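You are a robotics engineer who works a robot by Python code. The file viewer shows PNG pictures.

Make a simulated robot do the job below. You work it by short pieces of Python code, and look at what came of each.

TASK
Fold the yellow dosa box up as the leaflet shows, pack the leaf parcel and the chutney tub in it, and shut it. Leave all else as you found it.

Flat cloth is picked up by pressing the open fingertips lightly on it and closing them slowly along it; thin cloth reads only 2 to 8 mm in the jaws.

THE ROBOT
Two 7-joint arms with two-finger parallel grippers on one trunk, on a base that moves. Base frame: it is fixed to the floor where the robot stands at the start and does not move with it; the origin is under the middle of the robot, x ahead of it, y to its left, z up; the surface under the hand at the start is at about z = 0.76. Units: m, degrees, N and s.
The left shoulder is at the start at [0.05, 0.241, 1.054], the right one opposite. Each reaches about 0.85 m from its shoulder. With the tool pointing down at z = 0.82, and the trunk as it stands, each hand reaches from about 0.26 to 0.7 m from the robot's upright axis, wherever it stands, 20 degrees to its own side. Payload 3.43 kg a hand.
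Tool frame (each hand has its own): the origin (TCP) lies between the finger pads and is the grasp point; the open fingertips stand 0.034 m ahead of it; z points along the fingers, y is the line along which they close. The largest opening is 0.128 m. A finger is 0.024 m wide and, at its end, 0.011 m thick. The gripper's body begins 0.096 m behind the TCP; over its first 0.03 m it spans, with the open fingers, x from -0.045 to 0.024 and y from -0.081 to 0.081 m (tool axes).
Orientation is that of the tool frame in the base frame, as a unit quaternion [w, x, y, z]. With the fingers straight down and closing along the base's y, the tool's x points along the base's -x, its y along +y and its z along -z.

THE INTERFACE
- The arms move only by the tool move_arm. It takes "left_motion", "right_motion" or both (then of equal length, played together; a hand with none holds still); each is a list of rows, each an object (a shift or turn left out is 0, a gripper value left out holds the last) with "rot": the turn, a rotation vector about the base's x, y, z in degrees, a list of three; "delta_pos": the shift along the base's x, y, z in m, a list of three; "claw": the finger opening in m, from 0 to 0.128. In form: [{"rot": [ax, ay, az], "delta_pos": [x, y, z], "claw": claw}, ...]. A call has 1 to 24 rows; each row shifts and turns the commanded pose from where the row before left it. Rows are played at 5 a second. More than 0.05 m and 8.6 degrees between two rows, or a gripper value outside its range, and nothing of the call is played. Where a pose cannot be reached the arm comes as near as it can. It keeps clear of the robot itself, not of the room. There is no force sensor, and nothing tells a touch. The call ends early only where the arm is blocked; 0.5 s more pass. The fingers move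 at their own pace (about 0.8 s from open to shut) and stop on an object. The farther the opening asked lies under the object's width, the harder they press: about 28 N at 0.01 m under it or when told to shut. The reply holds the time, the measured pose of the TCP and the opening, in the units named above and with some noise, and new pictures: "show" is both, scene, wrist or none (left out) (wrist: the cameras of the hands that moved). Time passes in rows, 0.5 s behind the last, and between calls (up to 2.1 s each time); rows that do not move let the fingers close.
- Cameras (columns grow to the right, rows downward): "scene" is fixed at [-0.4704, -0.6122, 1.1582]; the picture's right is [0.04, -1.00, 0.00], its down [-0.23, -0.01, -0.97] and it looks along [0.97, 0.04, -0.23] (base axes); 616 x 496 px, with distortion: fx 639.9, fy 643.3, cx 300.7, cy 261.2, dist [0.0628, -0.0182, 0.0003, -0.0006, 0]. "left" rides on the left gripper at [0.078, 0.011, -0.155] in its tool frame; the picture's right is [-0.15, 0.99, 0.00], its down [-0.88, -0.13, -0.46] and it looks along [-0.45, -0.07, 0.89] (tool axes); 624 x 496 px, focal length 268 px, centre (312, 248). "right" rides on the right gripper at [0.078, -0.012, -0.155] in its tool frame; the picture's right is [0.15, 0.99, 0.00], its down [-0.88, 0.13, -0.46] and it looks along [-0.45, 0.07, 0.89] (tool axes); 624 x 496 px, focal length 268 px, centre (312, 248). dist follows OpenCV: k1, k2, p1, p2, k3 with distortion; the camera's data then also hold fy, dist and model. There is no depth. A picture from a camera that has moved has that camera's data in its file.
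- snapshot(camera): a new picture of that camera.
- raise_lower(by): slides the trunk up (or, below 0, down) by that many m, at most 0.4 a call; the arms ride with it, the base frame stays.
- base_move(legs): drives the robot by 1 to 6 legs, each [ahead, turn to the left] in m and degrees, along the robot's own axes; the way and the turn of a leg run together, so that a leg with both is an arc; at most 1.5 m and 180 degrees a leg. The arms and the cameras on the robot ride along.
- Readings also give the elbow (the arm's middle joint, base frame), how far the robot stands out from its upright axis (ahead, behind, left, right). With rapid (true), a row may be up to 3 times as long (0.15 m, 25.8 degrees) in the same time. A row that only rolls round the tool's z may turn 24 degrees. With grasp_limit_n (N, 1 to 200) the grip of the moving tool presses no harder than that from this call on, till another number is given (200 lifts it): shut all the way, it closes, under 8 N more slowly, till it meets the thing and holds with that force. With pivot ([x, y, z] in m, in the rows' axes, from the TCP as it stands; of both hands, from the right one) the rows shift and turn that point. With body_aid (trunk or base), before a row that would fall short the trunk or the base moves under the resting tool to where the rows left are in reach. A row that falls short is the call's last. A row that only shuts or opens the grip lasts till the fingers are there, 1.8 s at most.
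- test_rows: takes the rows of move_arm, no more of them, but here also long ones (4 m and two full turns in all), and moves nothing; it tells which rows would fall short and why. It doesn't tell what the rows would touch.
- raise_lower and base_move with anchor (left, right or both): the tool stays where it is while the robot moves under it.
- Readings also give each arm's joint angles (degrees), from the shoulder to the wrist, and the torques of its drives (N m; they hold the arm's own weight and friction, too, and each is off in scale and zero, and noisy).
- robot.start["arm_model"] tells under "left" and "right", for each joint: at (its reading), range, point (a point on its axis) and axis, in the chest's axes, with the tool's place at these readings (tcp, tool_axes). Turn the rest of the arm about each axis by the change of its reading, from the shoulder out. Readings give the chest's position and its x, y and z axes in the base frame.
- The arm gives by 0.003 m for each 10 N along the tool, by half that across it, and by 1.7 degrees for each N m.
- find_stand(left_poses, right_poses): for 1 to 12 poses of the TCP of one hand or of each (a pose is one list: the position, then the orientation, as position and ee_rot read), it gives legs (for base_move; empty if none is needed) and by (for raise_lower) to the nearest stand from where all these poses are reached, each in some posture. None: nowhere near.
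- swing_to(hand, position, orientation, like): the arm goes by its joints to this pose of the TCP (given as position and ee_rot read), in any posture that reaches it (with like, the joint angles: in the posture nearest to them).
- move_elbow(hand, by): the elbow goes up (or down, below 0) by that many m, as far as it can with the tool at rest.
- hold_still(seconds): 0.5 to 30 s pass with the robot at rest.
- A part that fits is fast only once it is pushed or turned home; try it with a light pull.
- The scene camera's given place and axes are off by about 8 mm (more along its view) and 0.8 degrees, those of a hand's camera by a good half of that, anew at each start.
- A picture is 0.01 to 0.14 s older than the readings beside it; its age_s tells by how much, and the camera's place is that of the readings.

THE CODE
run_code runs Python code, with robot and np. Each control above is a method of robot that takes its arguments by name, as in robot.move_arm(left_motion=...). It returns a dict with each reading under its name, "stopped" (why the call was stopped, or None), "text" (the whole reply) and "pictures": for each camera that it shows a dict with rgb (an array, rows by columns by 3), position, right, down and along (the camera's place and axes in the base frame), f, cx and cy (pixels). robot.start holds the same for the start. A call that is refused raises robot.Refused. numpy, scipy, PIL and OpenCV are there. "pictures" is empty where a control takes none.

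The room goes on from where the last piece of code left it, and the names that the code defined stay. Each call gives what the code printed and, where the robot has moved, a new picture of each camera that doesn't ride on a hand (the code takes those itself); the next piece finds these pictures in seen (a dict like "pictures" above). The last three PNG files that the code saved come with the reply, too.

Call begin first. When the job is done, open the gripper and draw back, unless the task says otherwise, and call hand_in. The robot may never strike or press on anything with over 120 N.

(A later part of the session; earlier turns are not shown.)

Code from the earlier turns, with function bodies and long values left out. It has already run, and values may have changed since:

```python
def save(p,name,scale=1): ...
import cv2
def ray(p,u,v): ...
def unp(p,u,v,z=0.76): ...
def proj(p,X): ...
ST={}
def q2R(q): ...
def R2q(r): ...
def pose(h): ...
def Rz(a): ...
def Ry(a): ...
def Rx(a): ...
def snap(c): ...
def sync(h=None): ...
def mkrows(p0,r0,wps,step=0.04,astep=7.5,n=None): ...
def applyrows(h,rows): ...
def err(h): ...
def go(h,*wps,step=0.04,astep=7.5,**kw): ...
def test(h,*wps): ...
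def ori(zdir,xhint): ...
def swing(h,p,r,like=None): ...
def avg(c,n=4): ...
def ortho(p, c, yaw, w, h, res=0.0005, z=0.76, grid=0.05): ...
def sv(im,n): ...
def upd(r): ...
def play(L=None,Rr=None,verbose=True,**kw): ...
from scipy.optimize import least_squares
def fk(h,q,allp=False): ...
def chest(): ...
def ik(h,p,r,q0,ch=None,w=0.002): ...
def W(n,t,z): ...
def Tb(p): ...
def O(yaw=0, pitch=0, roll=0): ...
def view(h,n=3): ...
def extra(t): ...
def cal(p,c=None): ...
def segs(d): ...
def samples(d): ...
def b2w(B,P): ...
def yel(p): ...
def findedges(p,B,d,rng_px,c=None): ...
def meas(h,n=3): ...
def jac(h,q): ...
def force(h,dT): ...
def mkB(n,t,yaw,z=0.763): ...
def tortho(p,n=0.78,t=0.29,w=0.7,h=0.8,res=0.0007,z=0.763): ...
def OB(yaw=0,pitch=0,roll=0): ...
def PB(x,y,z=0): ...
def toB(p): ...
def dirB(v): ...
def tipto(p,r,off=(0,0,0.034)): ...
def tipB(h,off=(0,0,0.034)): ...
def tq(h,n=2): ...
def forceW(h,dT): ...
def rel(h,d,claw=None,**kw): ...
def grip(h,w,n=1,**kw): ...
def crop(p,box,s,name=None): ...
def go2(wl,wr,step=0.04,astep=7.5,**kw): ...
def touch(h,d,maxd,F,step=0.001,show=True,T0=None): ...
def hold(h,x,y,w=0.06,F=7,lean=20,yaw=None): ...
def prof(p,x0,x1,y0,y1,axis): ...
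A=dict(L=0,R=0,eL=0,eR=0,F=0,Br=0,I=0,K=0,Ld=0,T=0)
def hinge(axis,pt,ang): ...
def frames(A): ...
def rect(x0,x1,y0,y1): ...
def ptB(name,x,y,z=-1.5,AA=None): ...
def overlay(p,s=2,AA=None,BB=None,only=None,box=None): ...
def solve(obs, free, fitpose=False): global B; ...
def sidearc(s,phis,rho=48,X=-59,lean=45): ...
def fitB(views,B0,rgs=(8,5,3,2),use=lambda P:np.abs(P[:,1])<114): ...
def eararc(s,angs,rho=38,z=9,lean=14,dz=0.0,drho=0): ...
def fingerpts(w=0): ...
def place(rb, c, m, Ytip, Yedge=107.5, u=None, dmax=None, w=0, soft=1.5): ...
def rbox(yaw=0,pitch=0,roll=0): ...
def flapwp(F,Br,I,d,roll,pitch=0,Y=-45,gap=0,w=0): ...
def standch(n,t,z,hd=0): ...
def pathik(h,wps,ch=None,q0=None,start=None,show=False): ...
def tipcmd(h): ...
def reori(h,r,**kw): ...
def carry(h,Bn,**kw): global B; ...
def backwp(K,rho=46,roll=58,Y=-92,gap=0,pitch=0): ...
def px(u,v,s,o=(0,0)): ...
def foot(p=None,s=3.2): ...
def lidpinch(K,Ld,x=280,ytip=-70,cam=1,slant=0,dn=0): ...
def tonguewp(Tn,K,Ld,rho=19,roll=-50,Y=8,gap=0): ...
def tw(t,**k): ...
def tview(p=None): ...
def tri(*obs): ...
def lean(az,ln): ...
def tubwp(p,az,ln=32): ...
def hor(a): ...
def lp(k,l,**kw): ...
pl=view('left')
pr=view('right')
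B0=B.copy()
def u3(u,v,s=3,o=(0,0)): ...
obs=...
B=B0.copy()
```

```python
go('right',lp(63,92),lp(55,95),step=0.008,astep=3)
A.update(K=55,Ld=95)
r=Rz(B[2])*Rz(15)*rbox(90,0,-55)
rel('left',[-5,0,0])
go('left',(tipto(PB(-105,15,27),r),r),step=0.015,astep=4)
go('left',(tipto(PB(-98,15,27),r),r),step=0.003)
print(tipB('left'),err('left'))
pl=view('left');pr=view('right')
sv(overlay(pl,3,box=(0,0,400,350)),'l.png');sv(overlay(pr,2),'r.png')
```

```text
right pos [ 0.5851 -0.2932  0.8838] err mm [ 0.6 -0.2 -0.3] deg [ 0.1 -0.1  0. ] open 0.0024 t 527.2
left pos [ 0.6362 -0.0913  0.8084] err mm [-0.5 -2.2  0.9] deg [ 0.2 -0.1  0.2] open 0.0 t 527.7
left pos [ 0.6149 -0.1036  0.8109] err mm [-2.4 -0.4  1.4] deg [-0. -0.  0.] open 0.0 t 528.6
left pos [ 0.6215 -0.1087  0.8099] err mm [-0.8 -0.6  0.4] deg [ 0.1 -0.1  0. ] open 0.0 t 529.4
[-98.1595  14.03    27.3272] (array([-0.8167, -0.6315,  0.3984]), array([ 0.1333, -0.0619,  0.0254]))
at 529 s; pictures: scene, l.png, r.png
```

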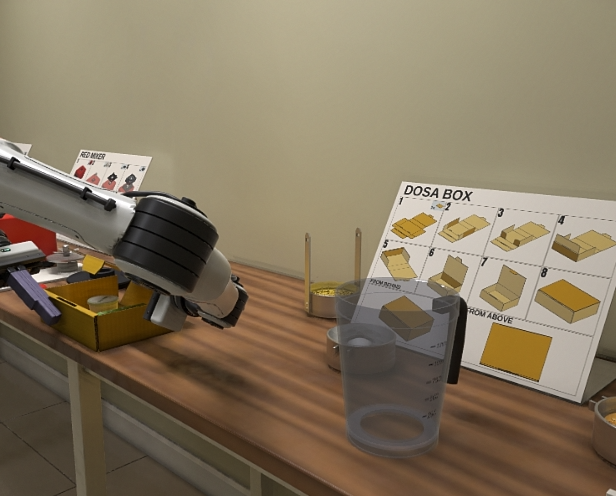

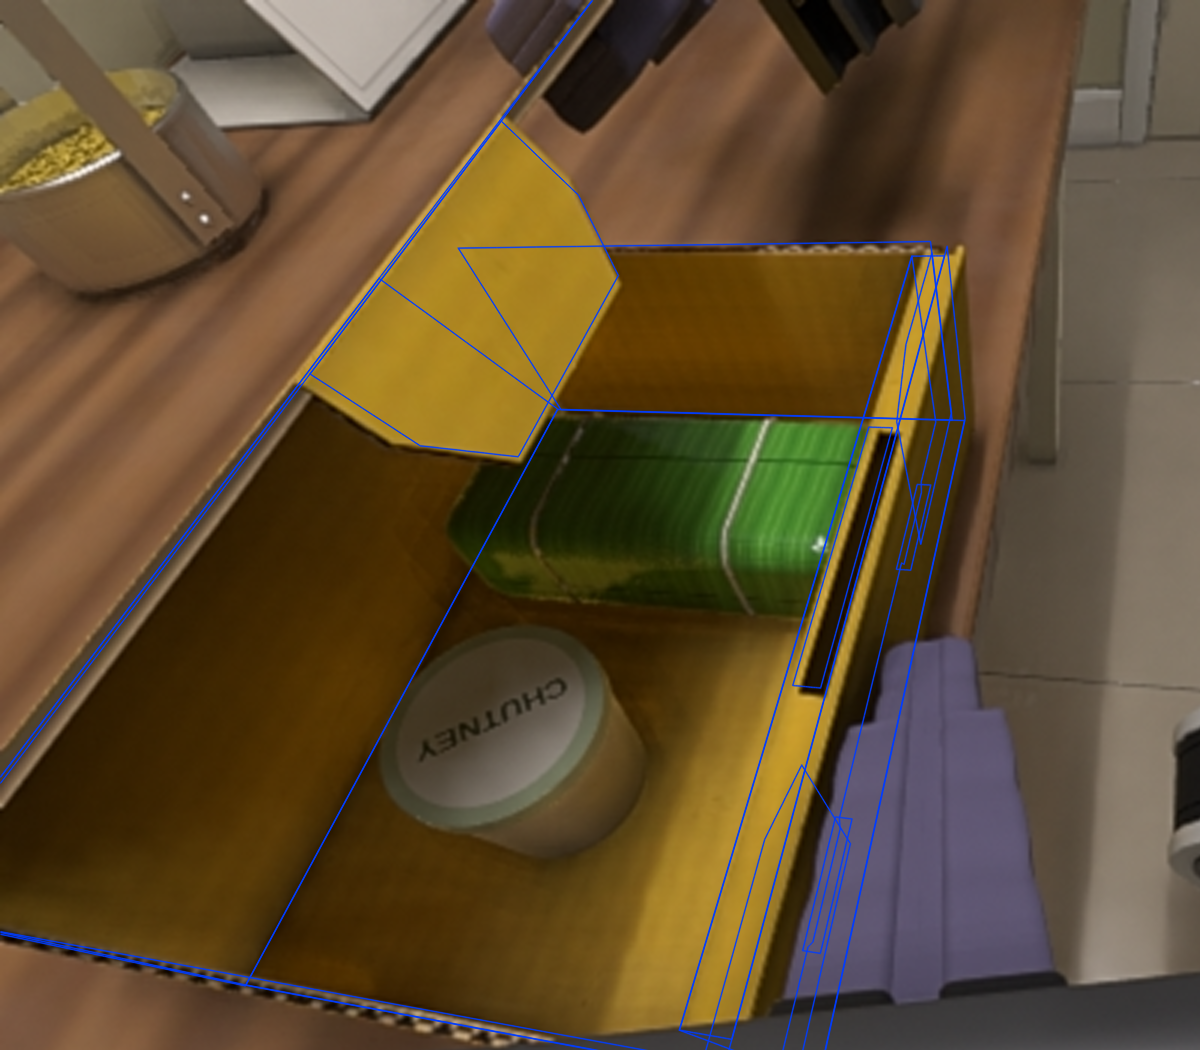

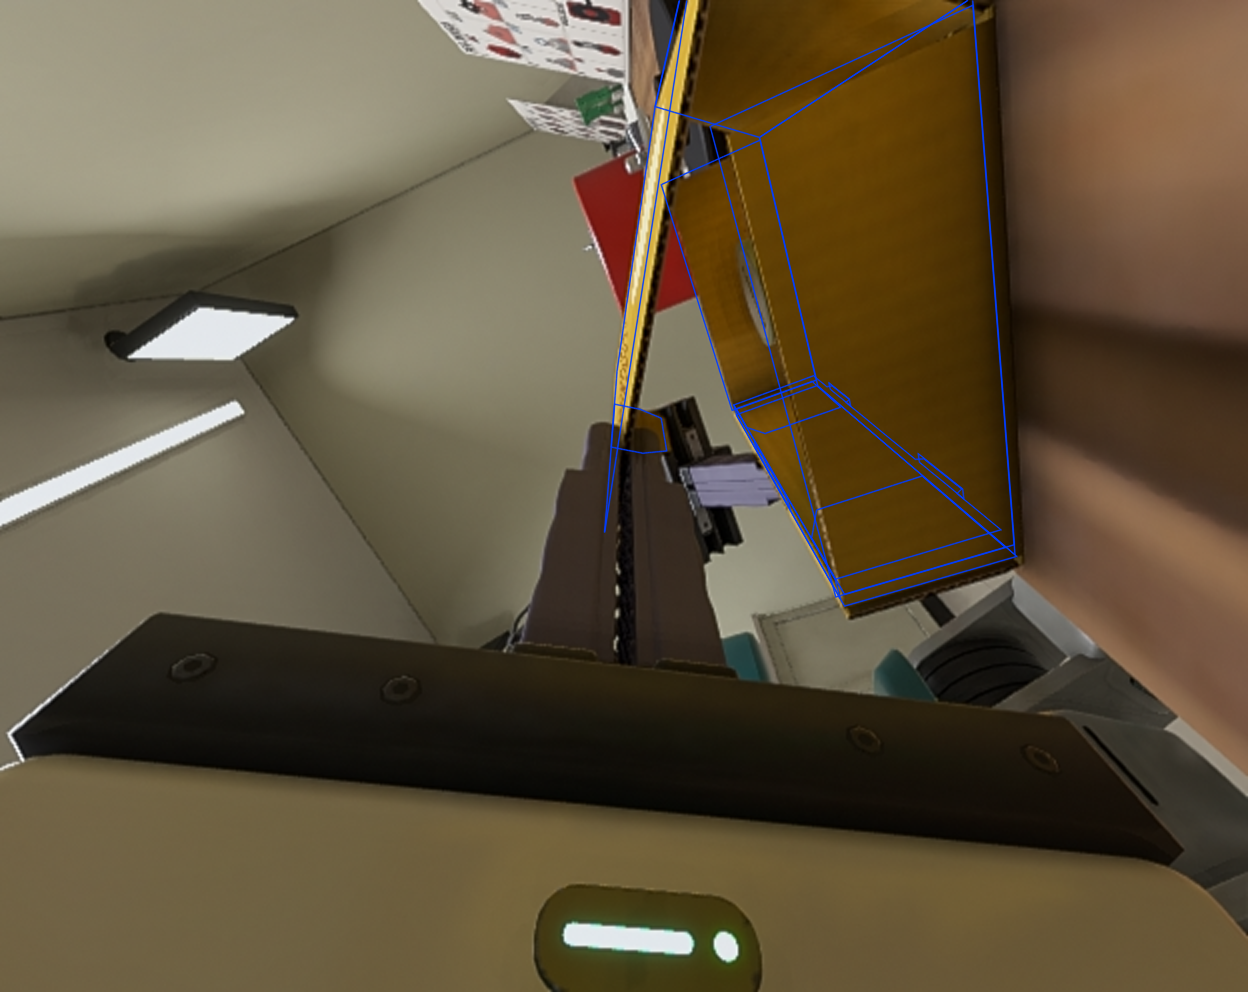

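```python
rel('left',[2,0,0])
go('right',lp(63,92),lp(72,87),lp(80,83),step=0.008,astep=3)
A.update(K=80,Ld=83)
print(err('right'),tipB('right'),tipB('left'))
print('tongue tip',ptB('T',328.3,0))
pl=view('left');pr=view('right')
sv(overlay(pl,3,box=(0,0,400,350)),'l.png');sv(overlay(pr,2),'r.png')
```

```text
left pos [ 0.6225 -0.1098  0.8093] err mm [-1.3 -0.4 -0.2] deg [ 0.1 -0.1  0.2] open 0.0 t 529.7
right pos [ 0.5574 -0.2661  0.8641] err mm [ 0.6  0.4 -1.6] deg [-0.2 -0.1 -0.8] open 0.0024 t 531.3
(array([ 0.6301,  0.4072, -1.6367]), array([-0.2289, -0.1276, -0.7938])) [-42.671  -83.2737 101.055 ] [-96.7257  13.7299  26.3827]
tongue tip [-69.6221   0.      81.853 ]
at 531 s; pictures: scene, l.png, r.png
```

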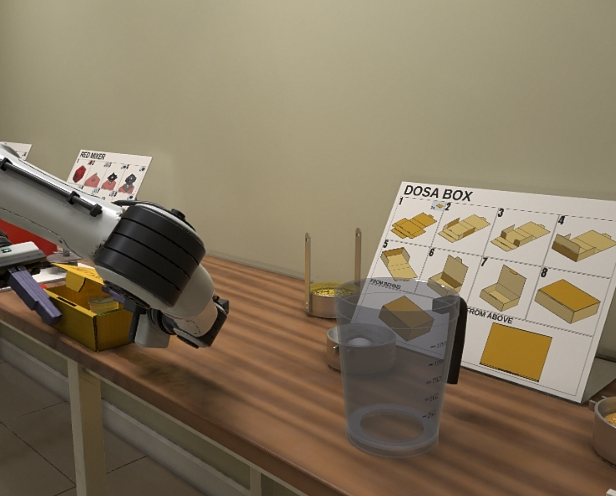

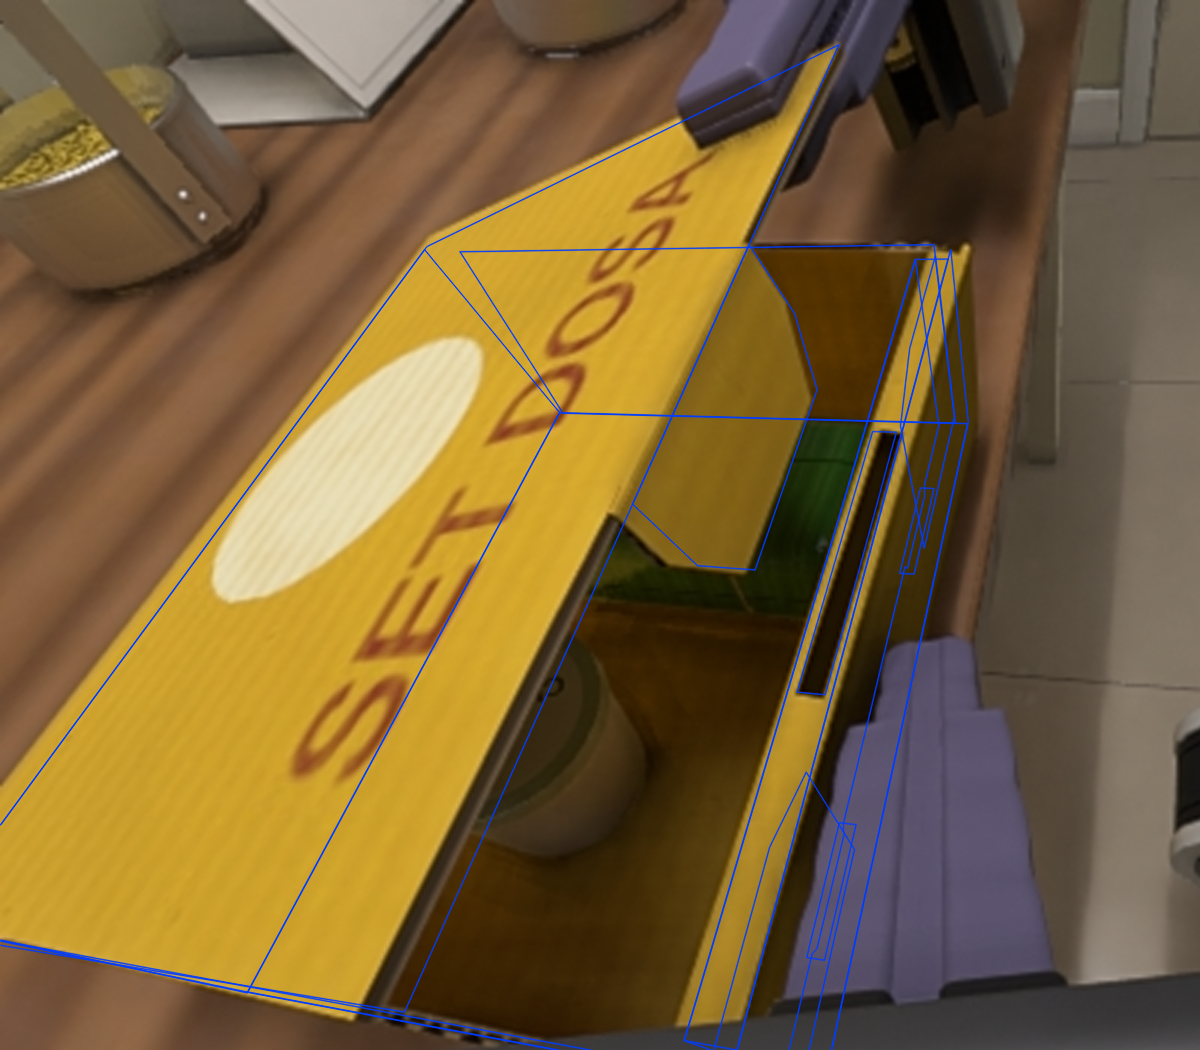

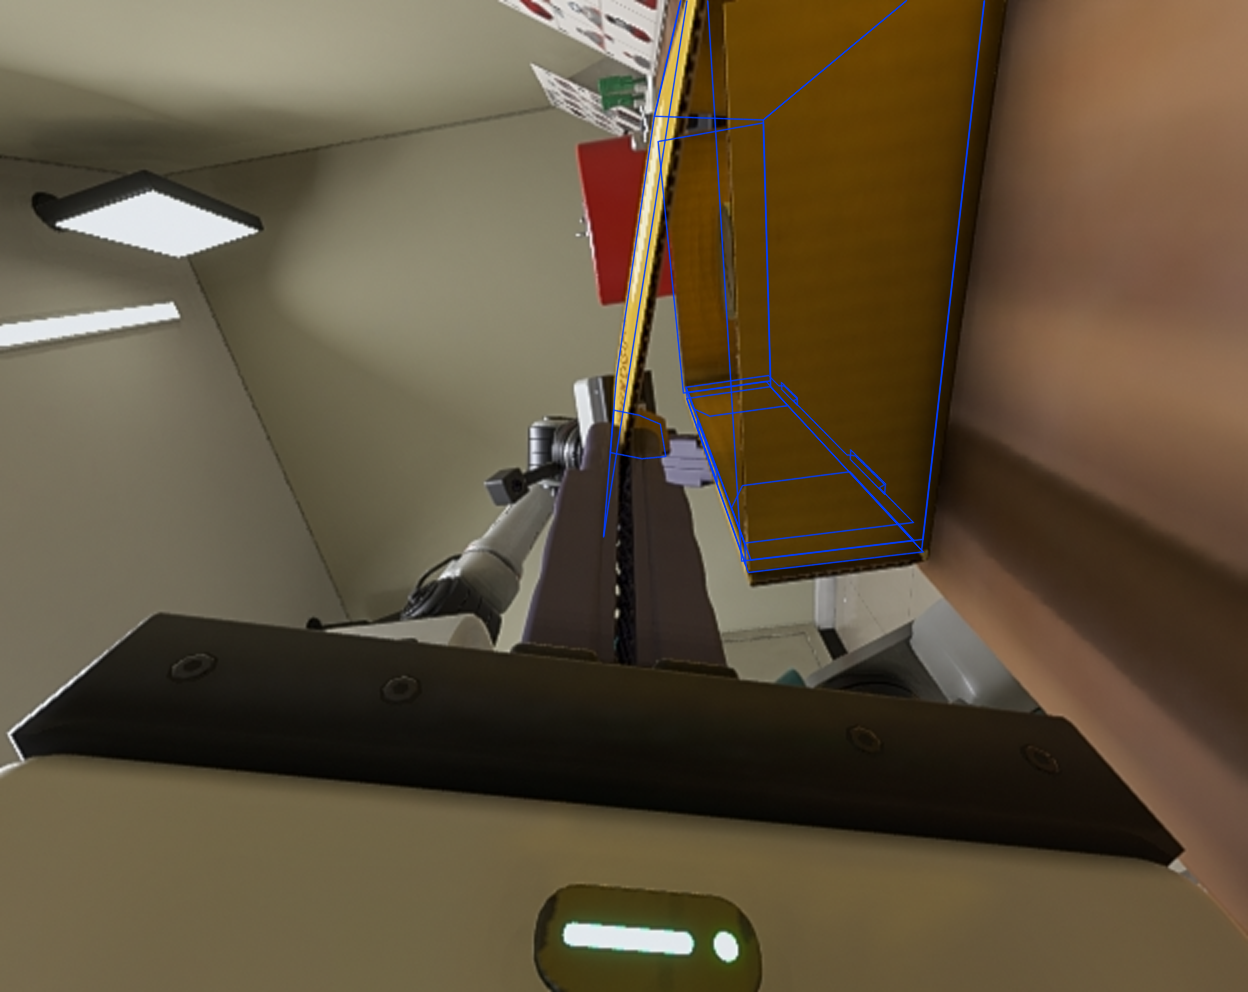

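```python
def kl(X,z,T=None):
    s=least_squares(lambda v: ptB('T',328.3,0,AA=dict(A,K=v[0],Ld=v[1],T=T or A['T']))[[0,2]]-[X,z],[85,80]);return s.x
for X,z in((-78.5,70),(-78.5,65),(-78.5,60),(-78.5,55),(-78.5,50),(-78.5,46)): print(X,z,kl(X,z).round(1))
k1,l1=kl(-75,74);k2,l2=kl(-78.5,66)
go('right',lp(k1,l1),lp(k2,l2),step=0.004,astep=2)
A.update(K=k2,Ld=l2)
print(err('right'),tipB('right'),tipB('left'))
pl=view('left');pr=view('right')
sv(overlay(pl,3,box=(0,0,400,350)),'l.png');crop(pl,(200,110,340,260),7,'lc.png');sv(overlay(pr,2),'r.png')
```

```text
-78.5 70 [87.  80.6]
-78.5 65 [86.9 82.5]
-78.5 60 [86.9 84.2]
-78.5 55 [87.  85.9]
-78.5 50 [87.3 87.4]
-78.5 46 [87.6 88.5]
right pos [ 0.5504 -0.258   0.8516] err mm [ 1.7  0.8 -0.9] deg [-0.1 -0.  -0.9] open 0.0024 t 532.8
(array([ 1.7316,  0.7831, -0.9074]), array([-0.0573, -0.045 , -0.8593])) [-53.288  -82.2422  88.5942] [-96.611   13.7102  26.3272]
at 533 s; pictures: scene, l.png, lc.png, r.png
```

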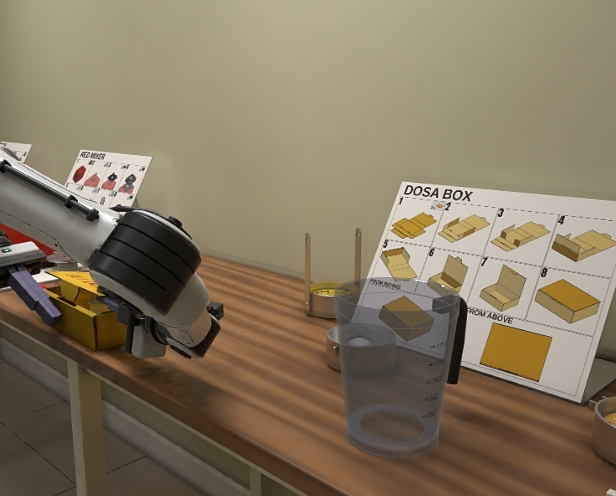

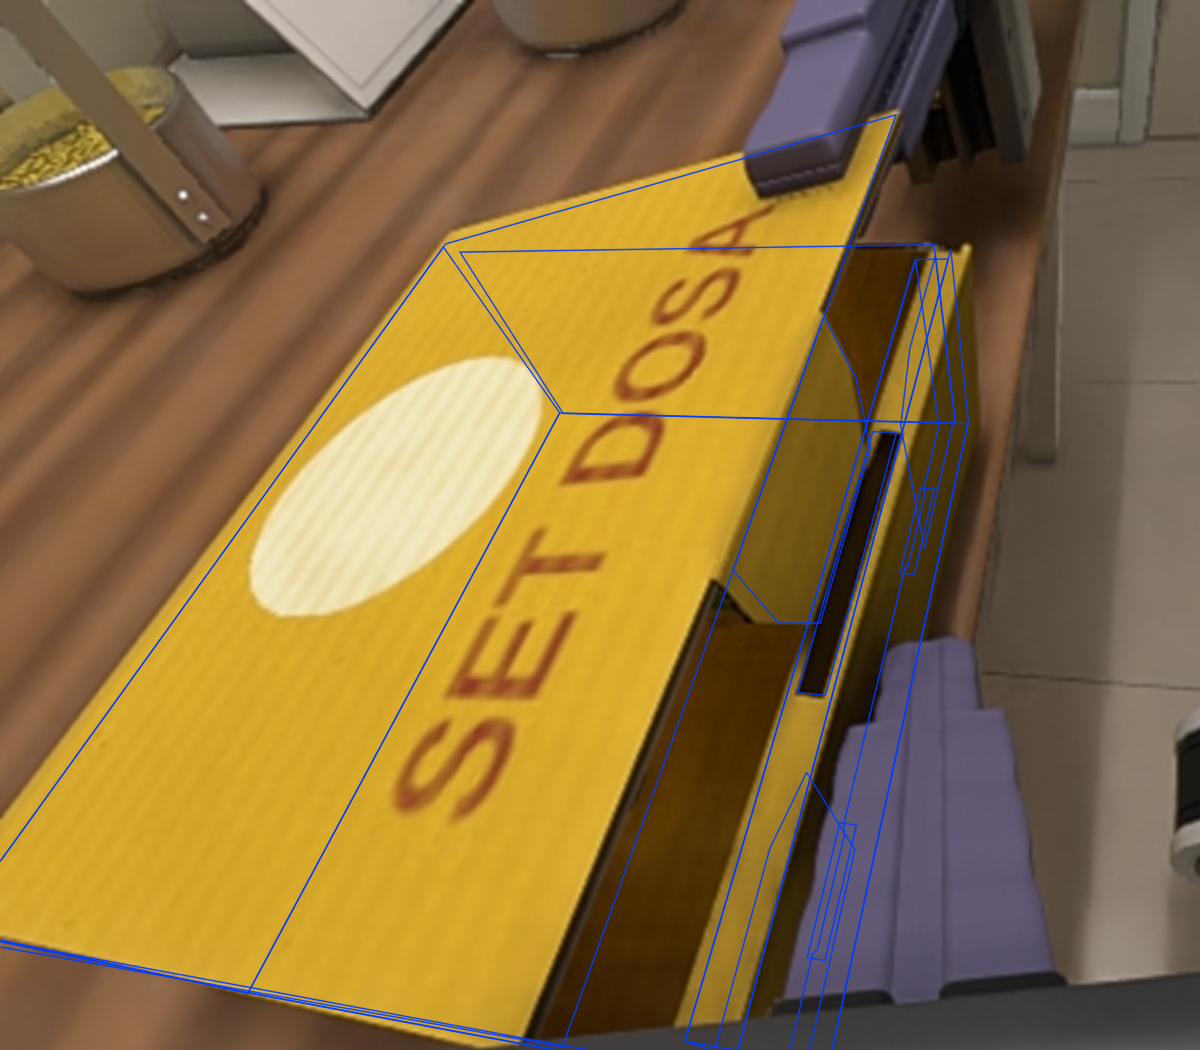

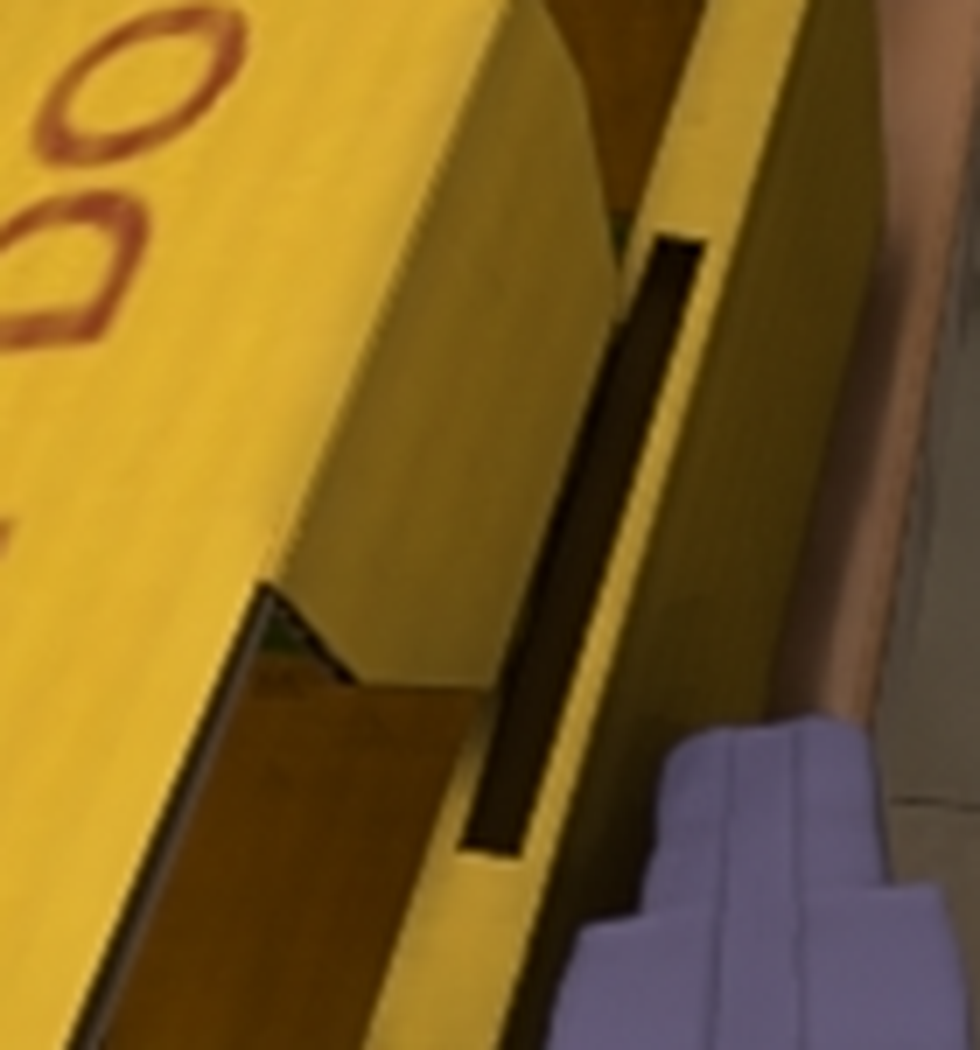

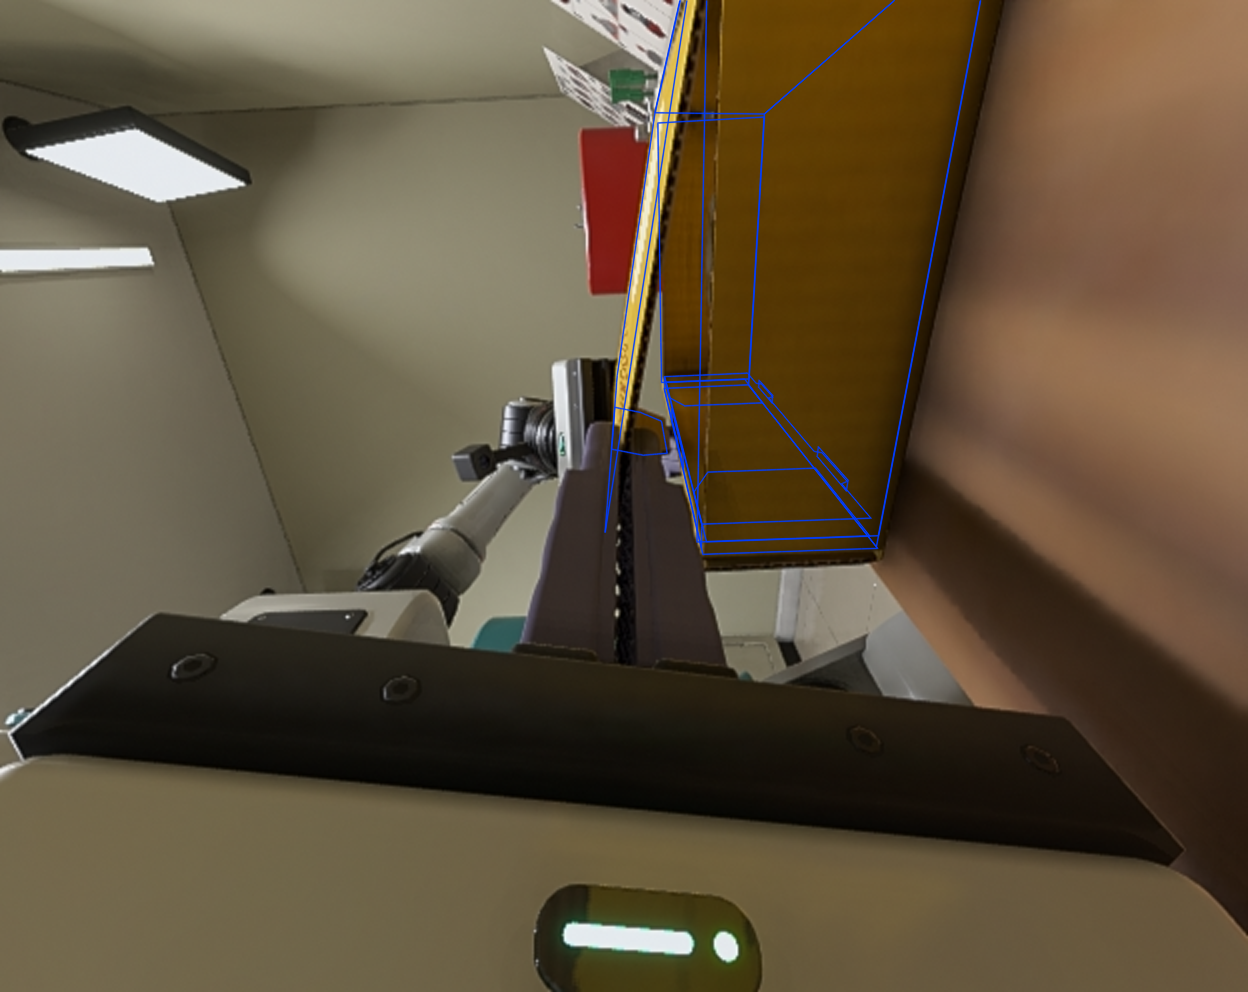

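```python
k2,l2=kl(-81.5,65)
print(k2,l2)
go('right',lp(k2,l2),step=0.002,astep=2)
A.update(K=k2-2,Ld=l2+2)
print(err('right'),tipB('right'),tipB('left'))
pl=view('left');pr=view('right')
sv(overlay(pl,3,box=(0,0,400,350)),'l.png');crop(pl,(200,110,340,260),7,'lc.png');sv(overlay(pr,2),'r.png')
```

```text
89.52890996518259 79.8325403403157
right pos [ 0.5478 -0.2564  0.8513] err mm [ 1.4  0.2 -0.4] deg [-0.3 -0.2 -0.9] open 0.0024 t 533.4
(array([ 1.4188,  0.2024, -0.3697]), array([-0.3032, -0.167 , -0.9261])) [-56.234  -82.879   88.2398] [-96.611   13.7102  26.3272]
at 533 s; pictures: scene, l.png, lc.png, r.png
```

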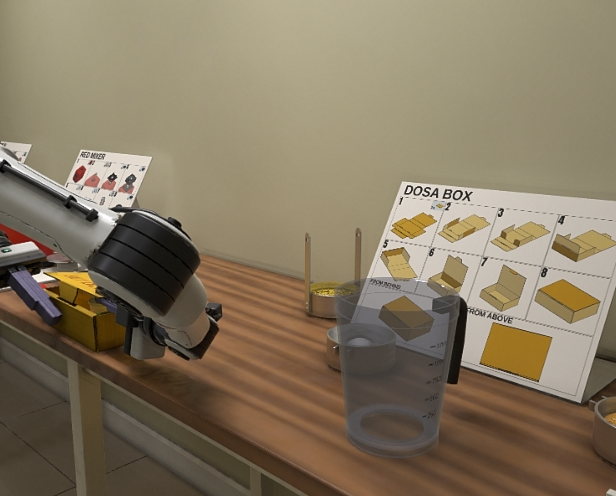

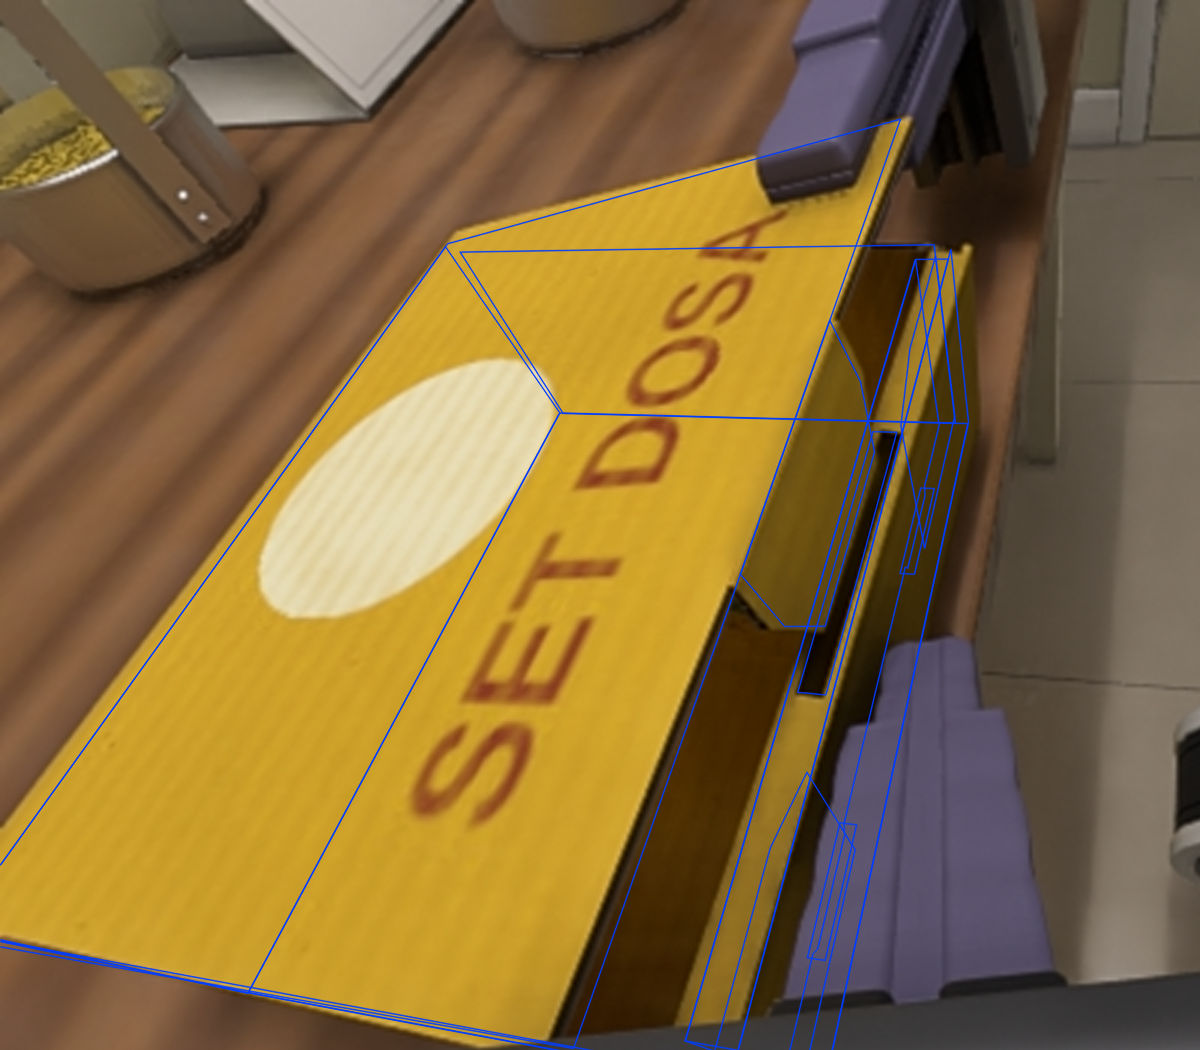

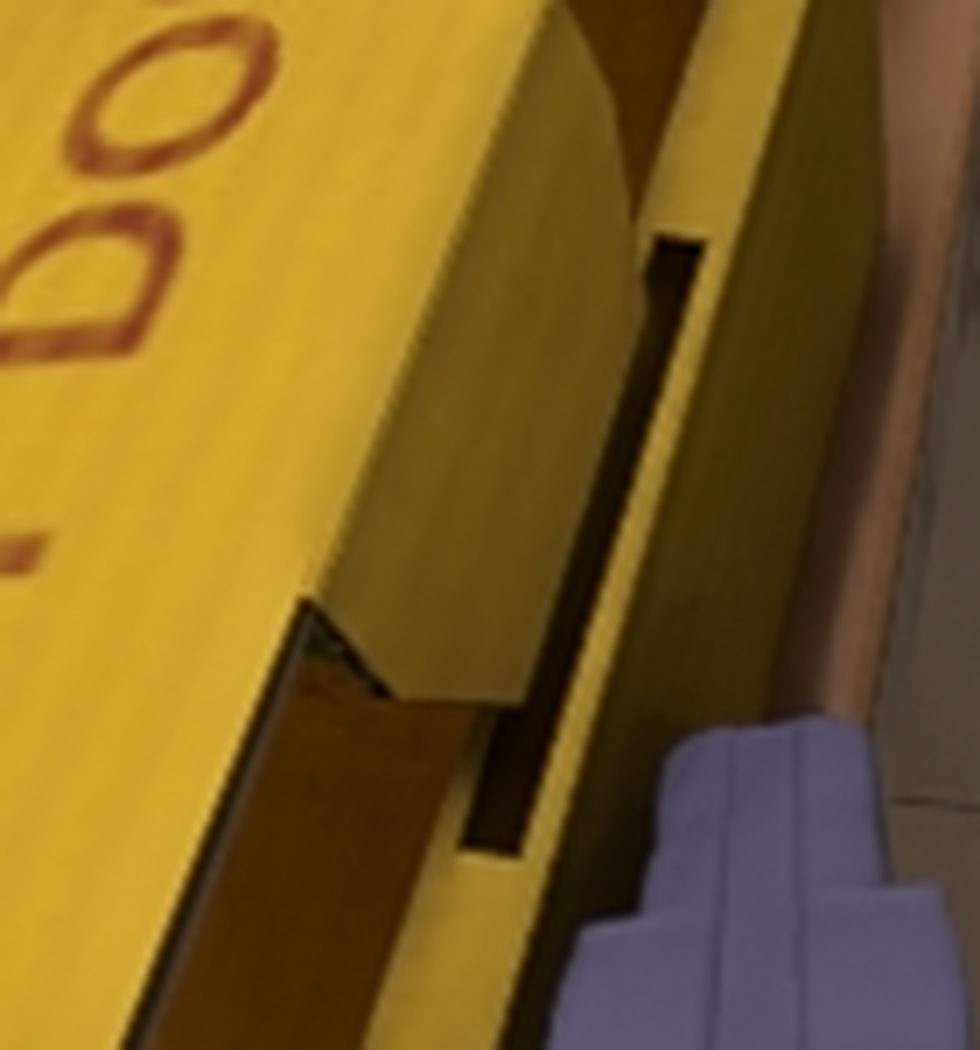

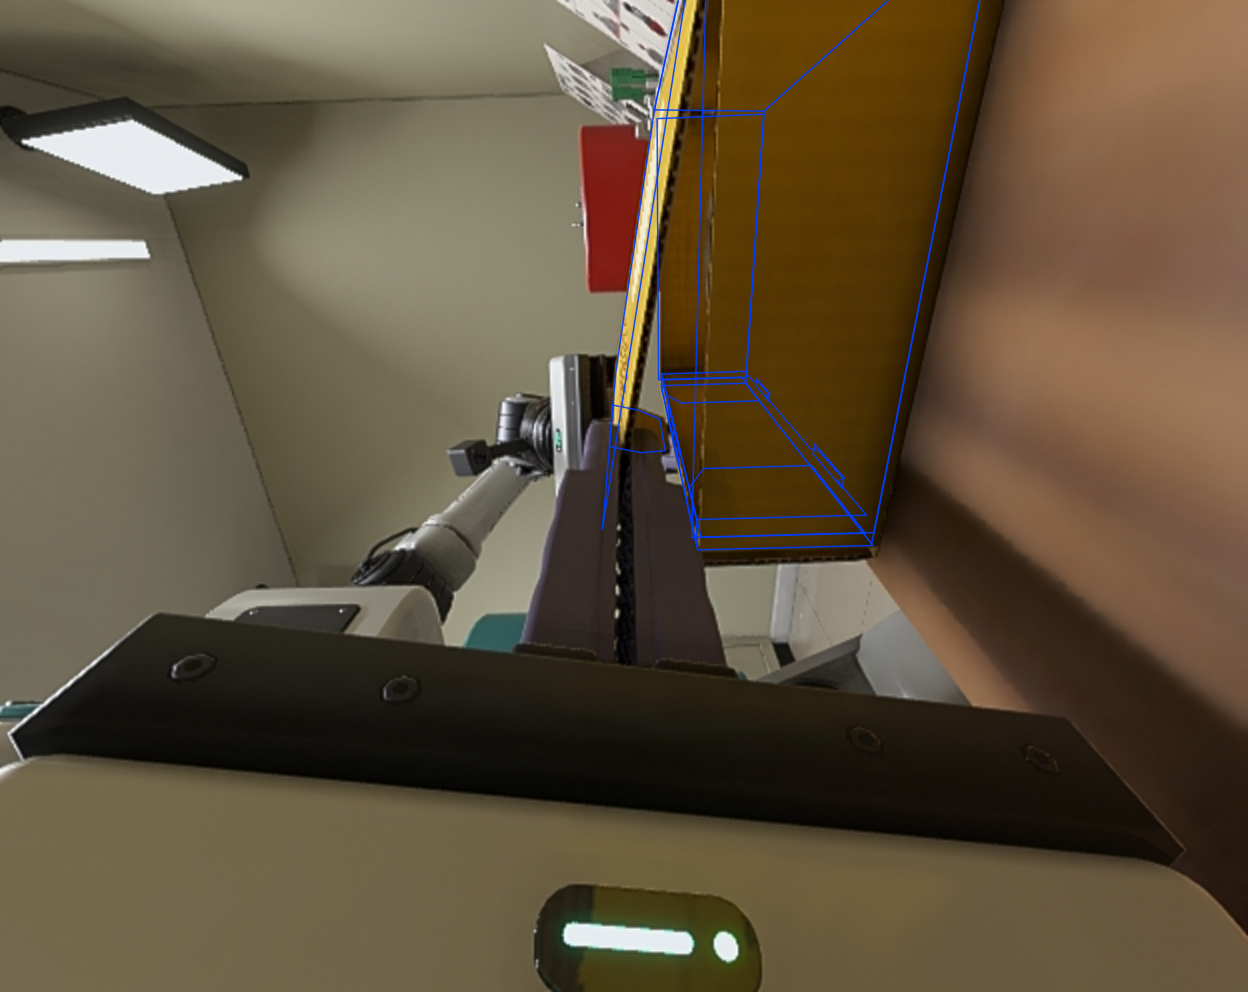

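```python
T0r=tq('right',3)
for z in (61,57):
    k2,l2=kl(-81.5,z)
    go('right',lp(k2,l2),step=0.002,astep=2)
    print(z,k2,l2,tipB('right'),Rz(-B[2]).apply(forceW('right',tq('right')-T0r)).round(1))
    A.update(K=k2-1,Ld=l2+1)
    pl=view('left');crop(pl,(200,110,340,260),7,f'lc{z}.png')
pr=view('right');sv(overlay(pr,2),'r.png')
```

```text
right pos [ 0.5465 -0.2564  0.8488] err mm [ 0.5 -0.2  0.5] deg [ 0.1 -0.1 -0.6] open 0.0024 t 534.1
61 89.52665158485532 81.25794377541072 [-57.3535 -83.7736  85.8581] [-1.1  0.7  0.7]
right pos [ 0.5458 -0.2551  0.8442] err mm [ 0.3  0.7 -0.6] deg [-0.  -0.1 -0.5] open 0.0024 t 534.8
57 89.61284353982555 82.59558014697129 [-58.8418 -83.3149  81.2152] [-0.8  0.1  0.8]
at 535 s; pictures: scene, lc61.png, lc57.png, r.png
```

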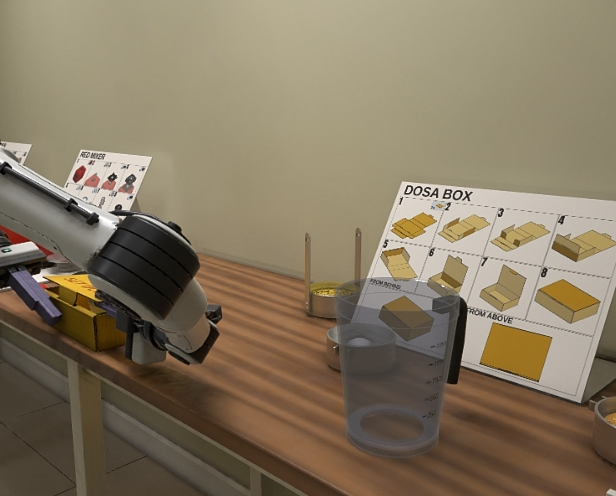

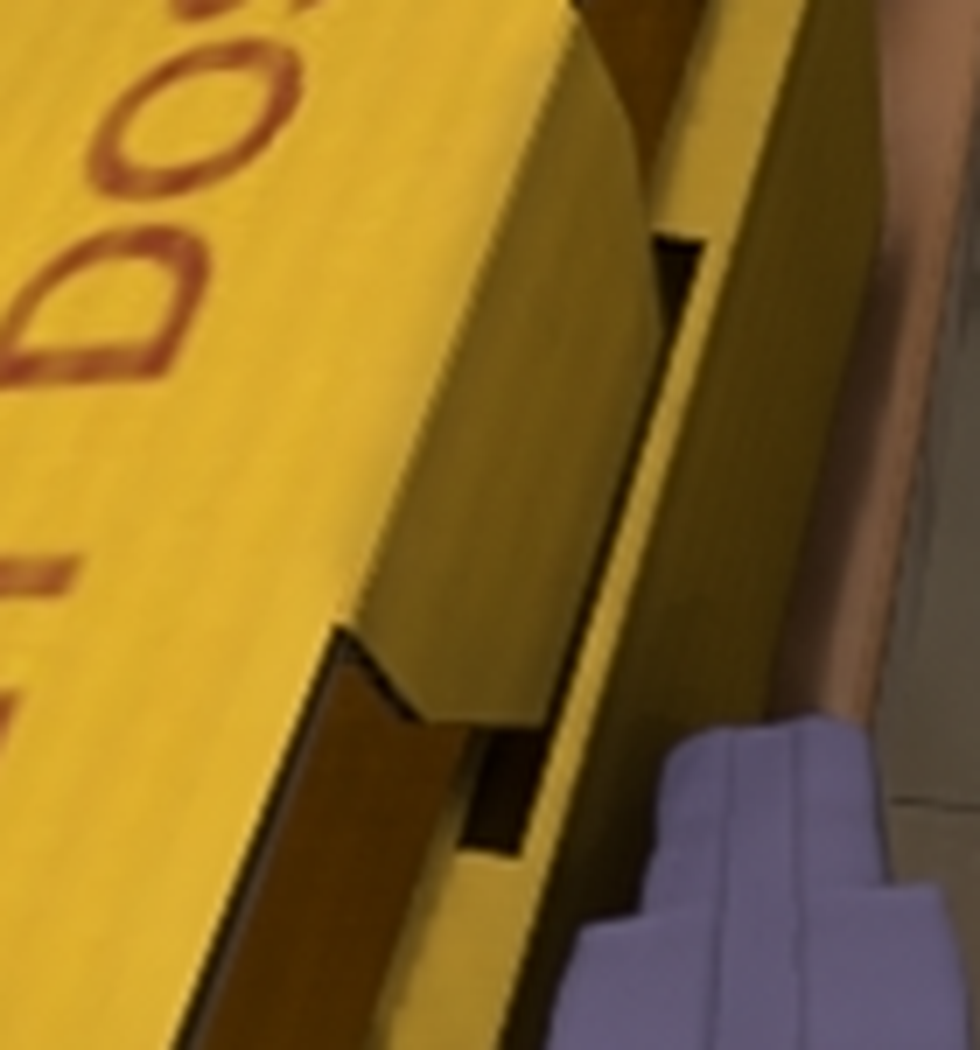

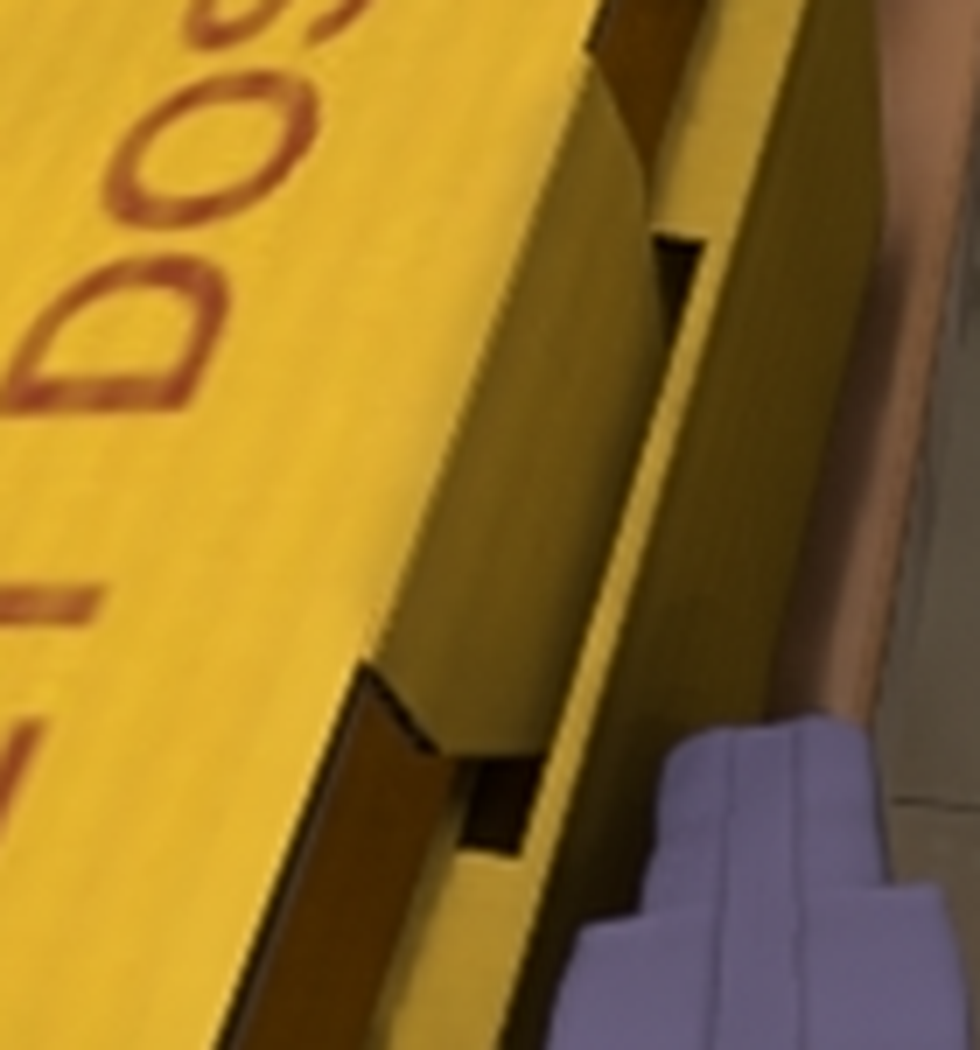

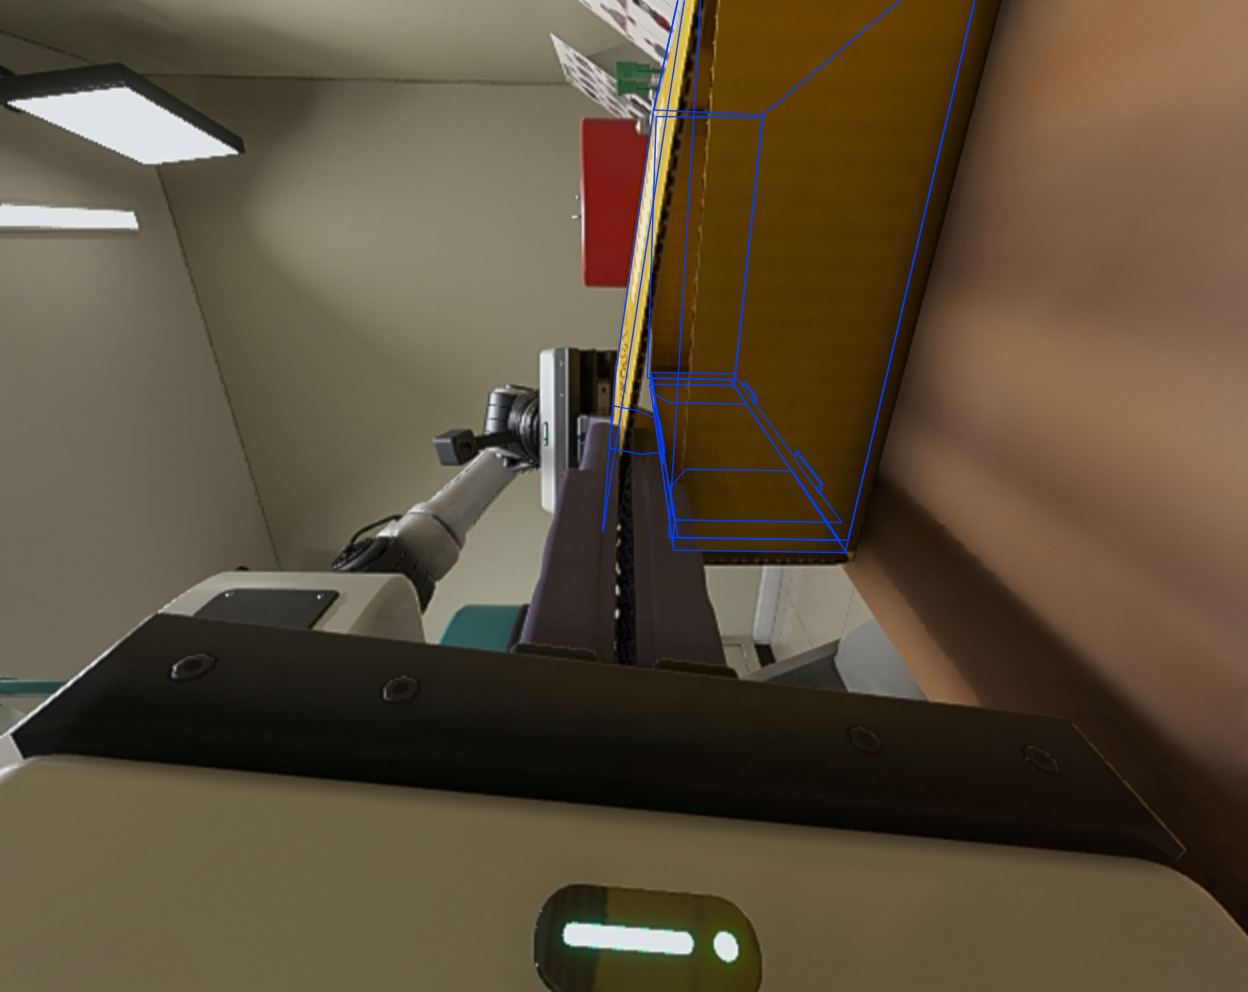

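```python
for z in (54,51.5):
    k2,l2=kl(-81.0,z)
    go('right',lp(k2,l2),step=0.002,astep=2)
    print(z,k2,l2,tipB('right'),Rz(-B[2]).apply(forceW('right',tq('right')-T0r)).round(1))
A.update(K=k2-.5,Ld=l2+.5)
pl=view('left');crop(pl,(200,110,340,260),7,f'lc.png');sv(overlay(pl,3,box=(0,0,400,350)),'l.png')
pr=view('right');sv(cv2.resize(pr['rgb'],None,fx=2,fy=2,interpolation=cv2.INTER_CUBIC),'r.png')
```

```text
right pos [ 0.5474 -0.2561  0.8421] err mm [ 1.9 -0.3 -0.1] deg [-0.1 -0.4 -0.3] open 0.0024 t 535.7
54 89.29056958542705 83.98509941123208 [-57.1128 -82.9341  79.2327] [-0.6  1.3  0.6]
right pos [ 0.5468 -0.2552  0.8398] err mm [ 1.6  0.3 -0.3] deg [-0.1 -0.2 -0.5] open 0.0024 t 536.3
51.5 89.43108912977789 84.736434803125 [-58.0658 -82.6972  76.8484] [-1.2  2.2  0.2]
at 536 s; pictures: scene, lc.png, l.png, r.png
```

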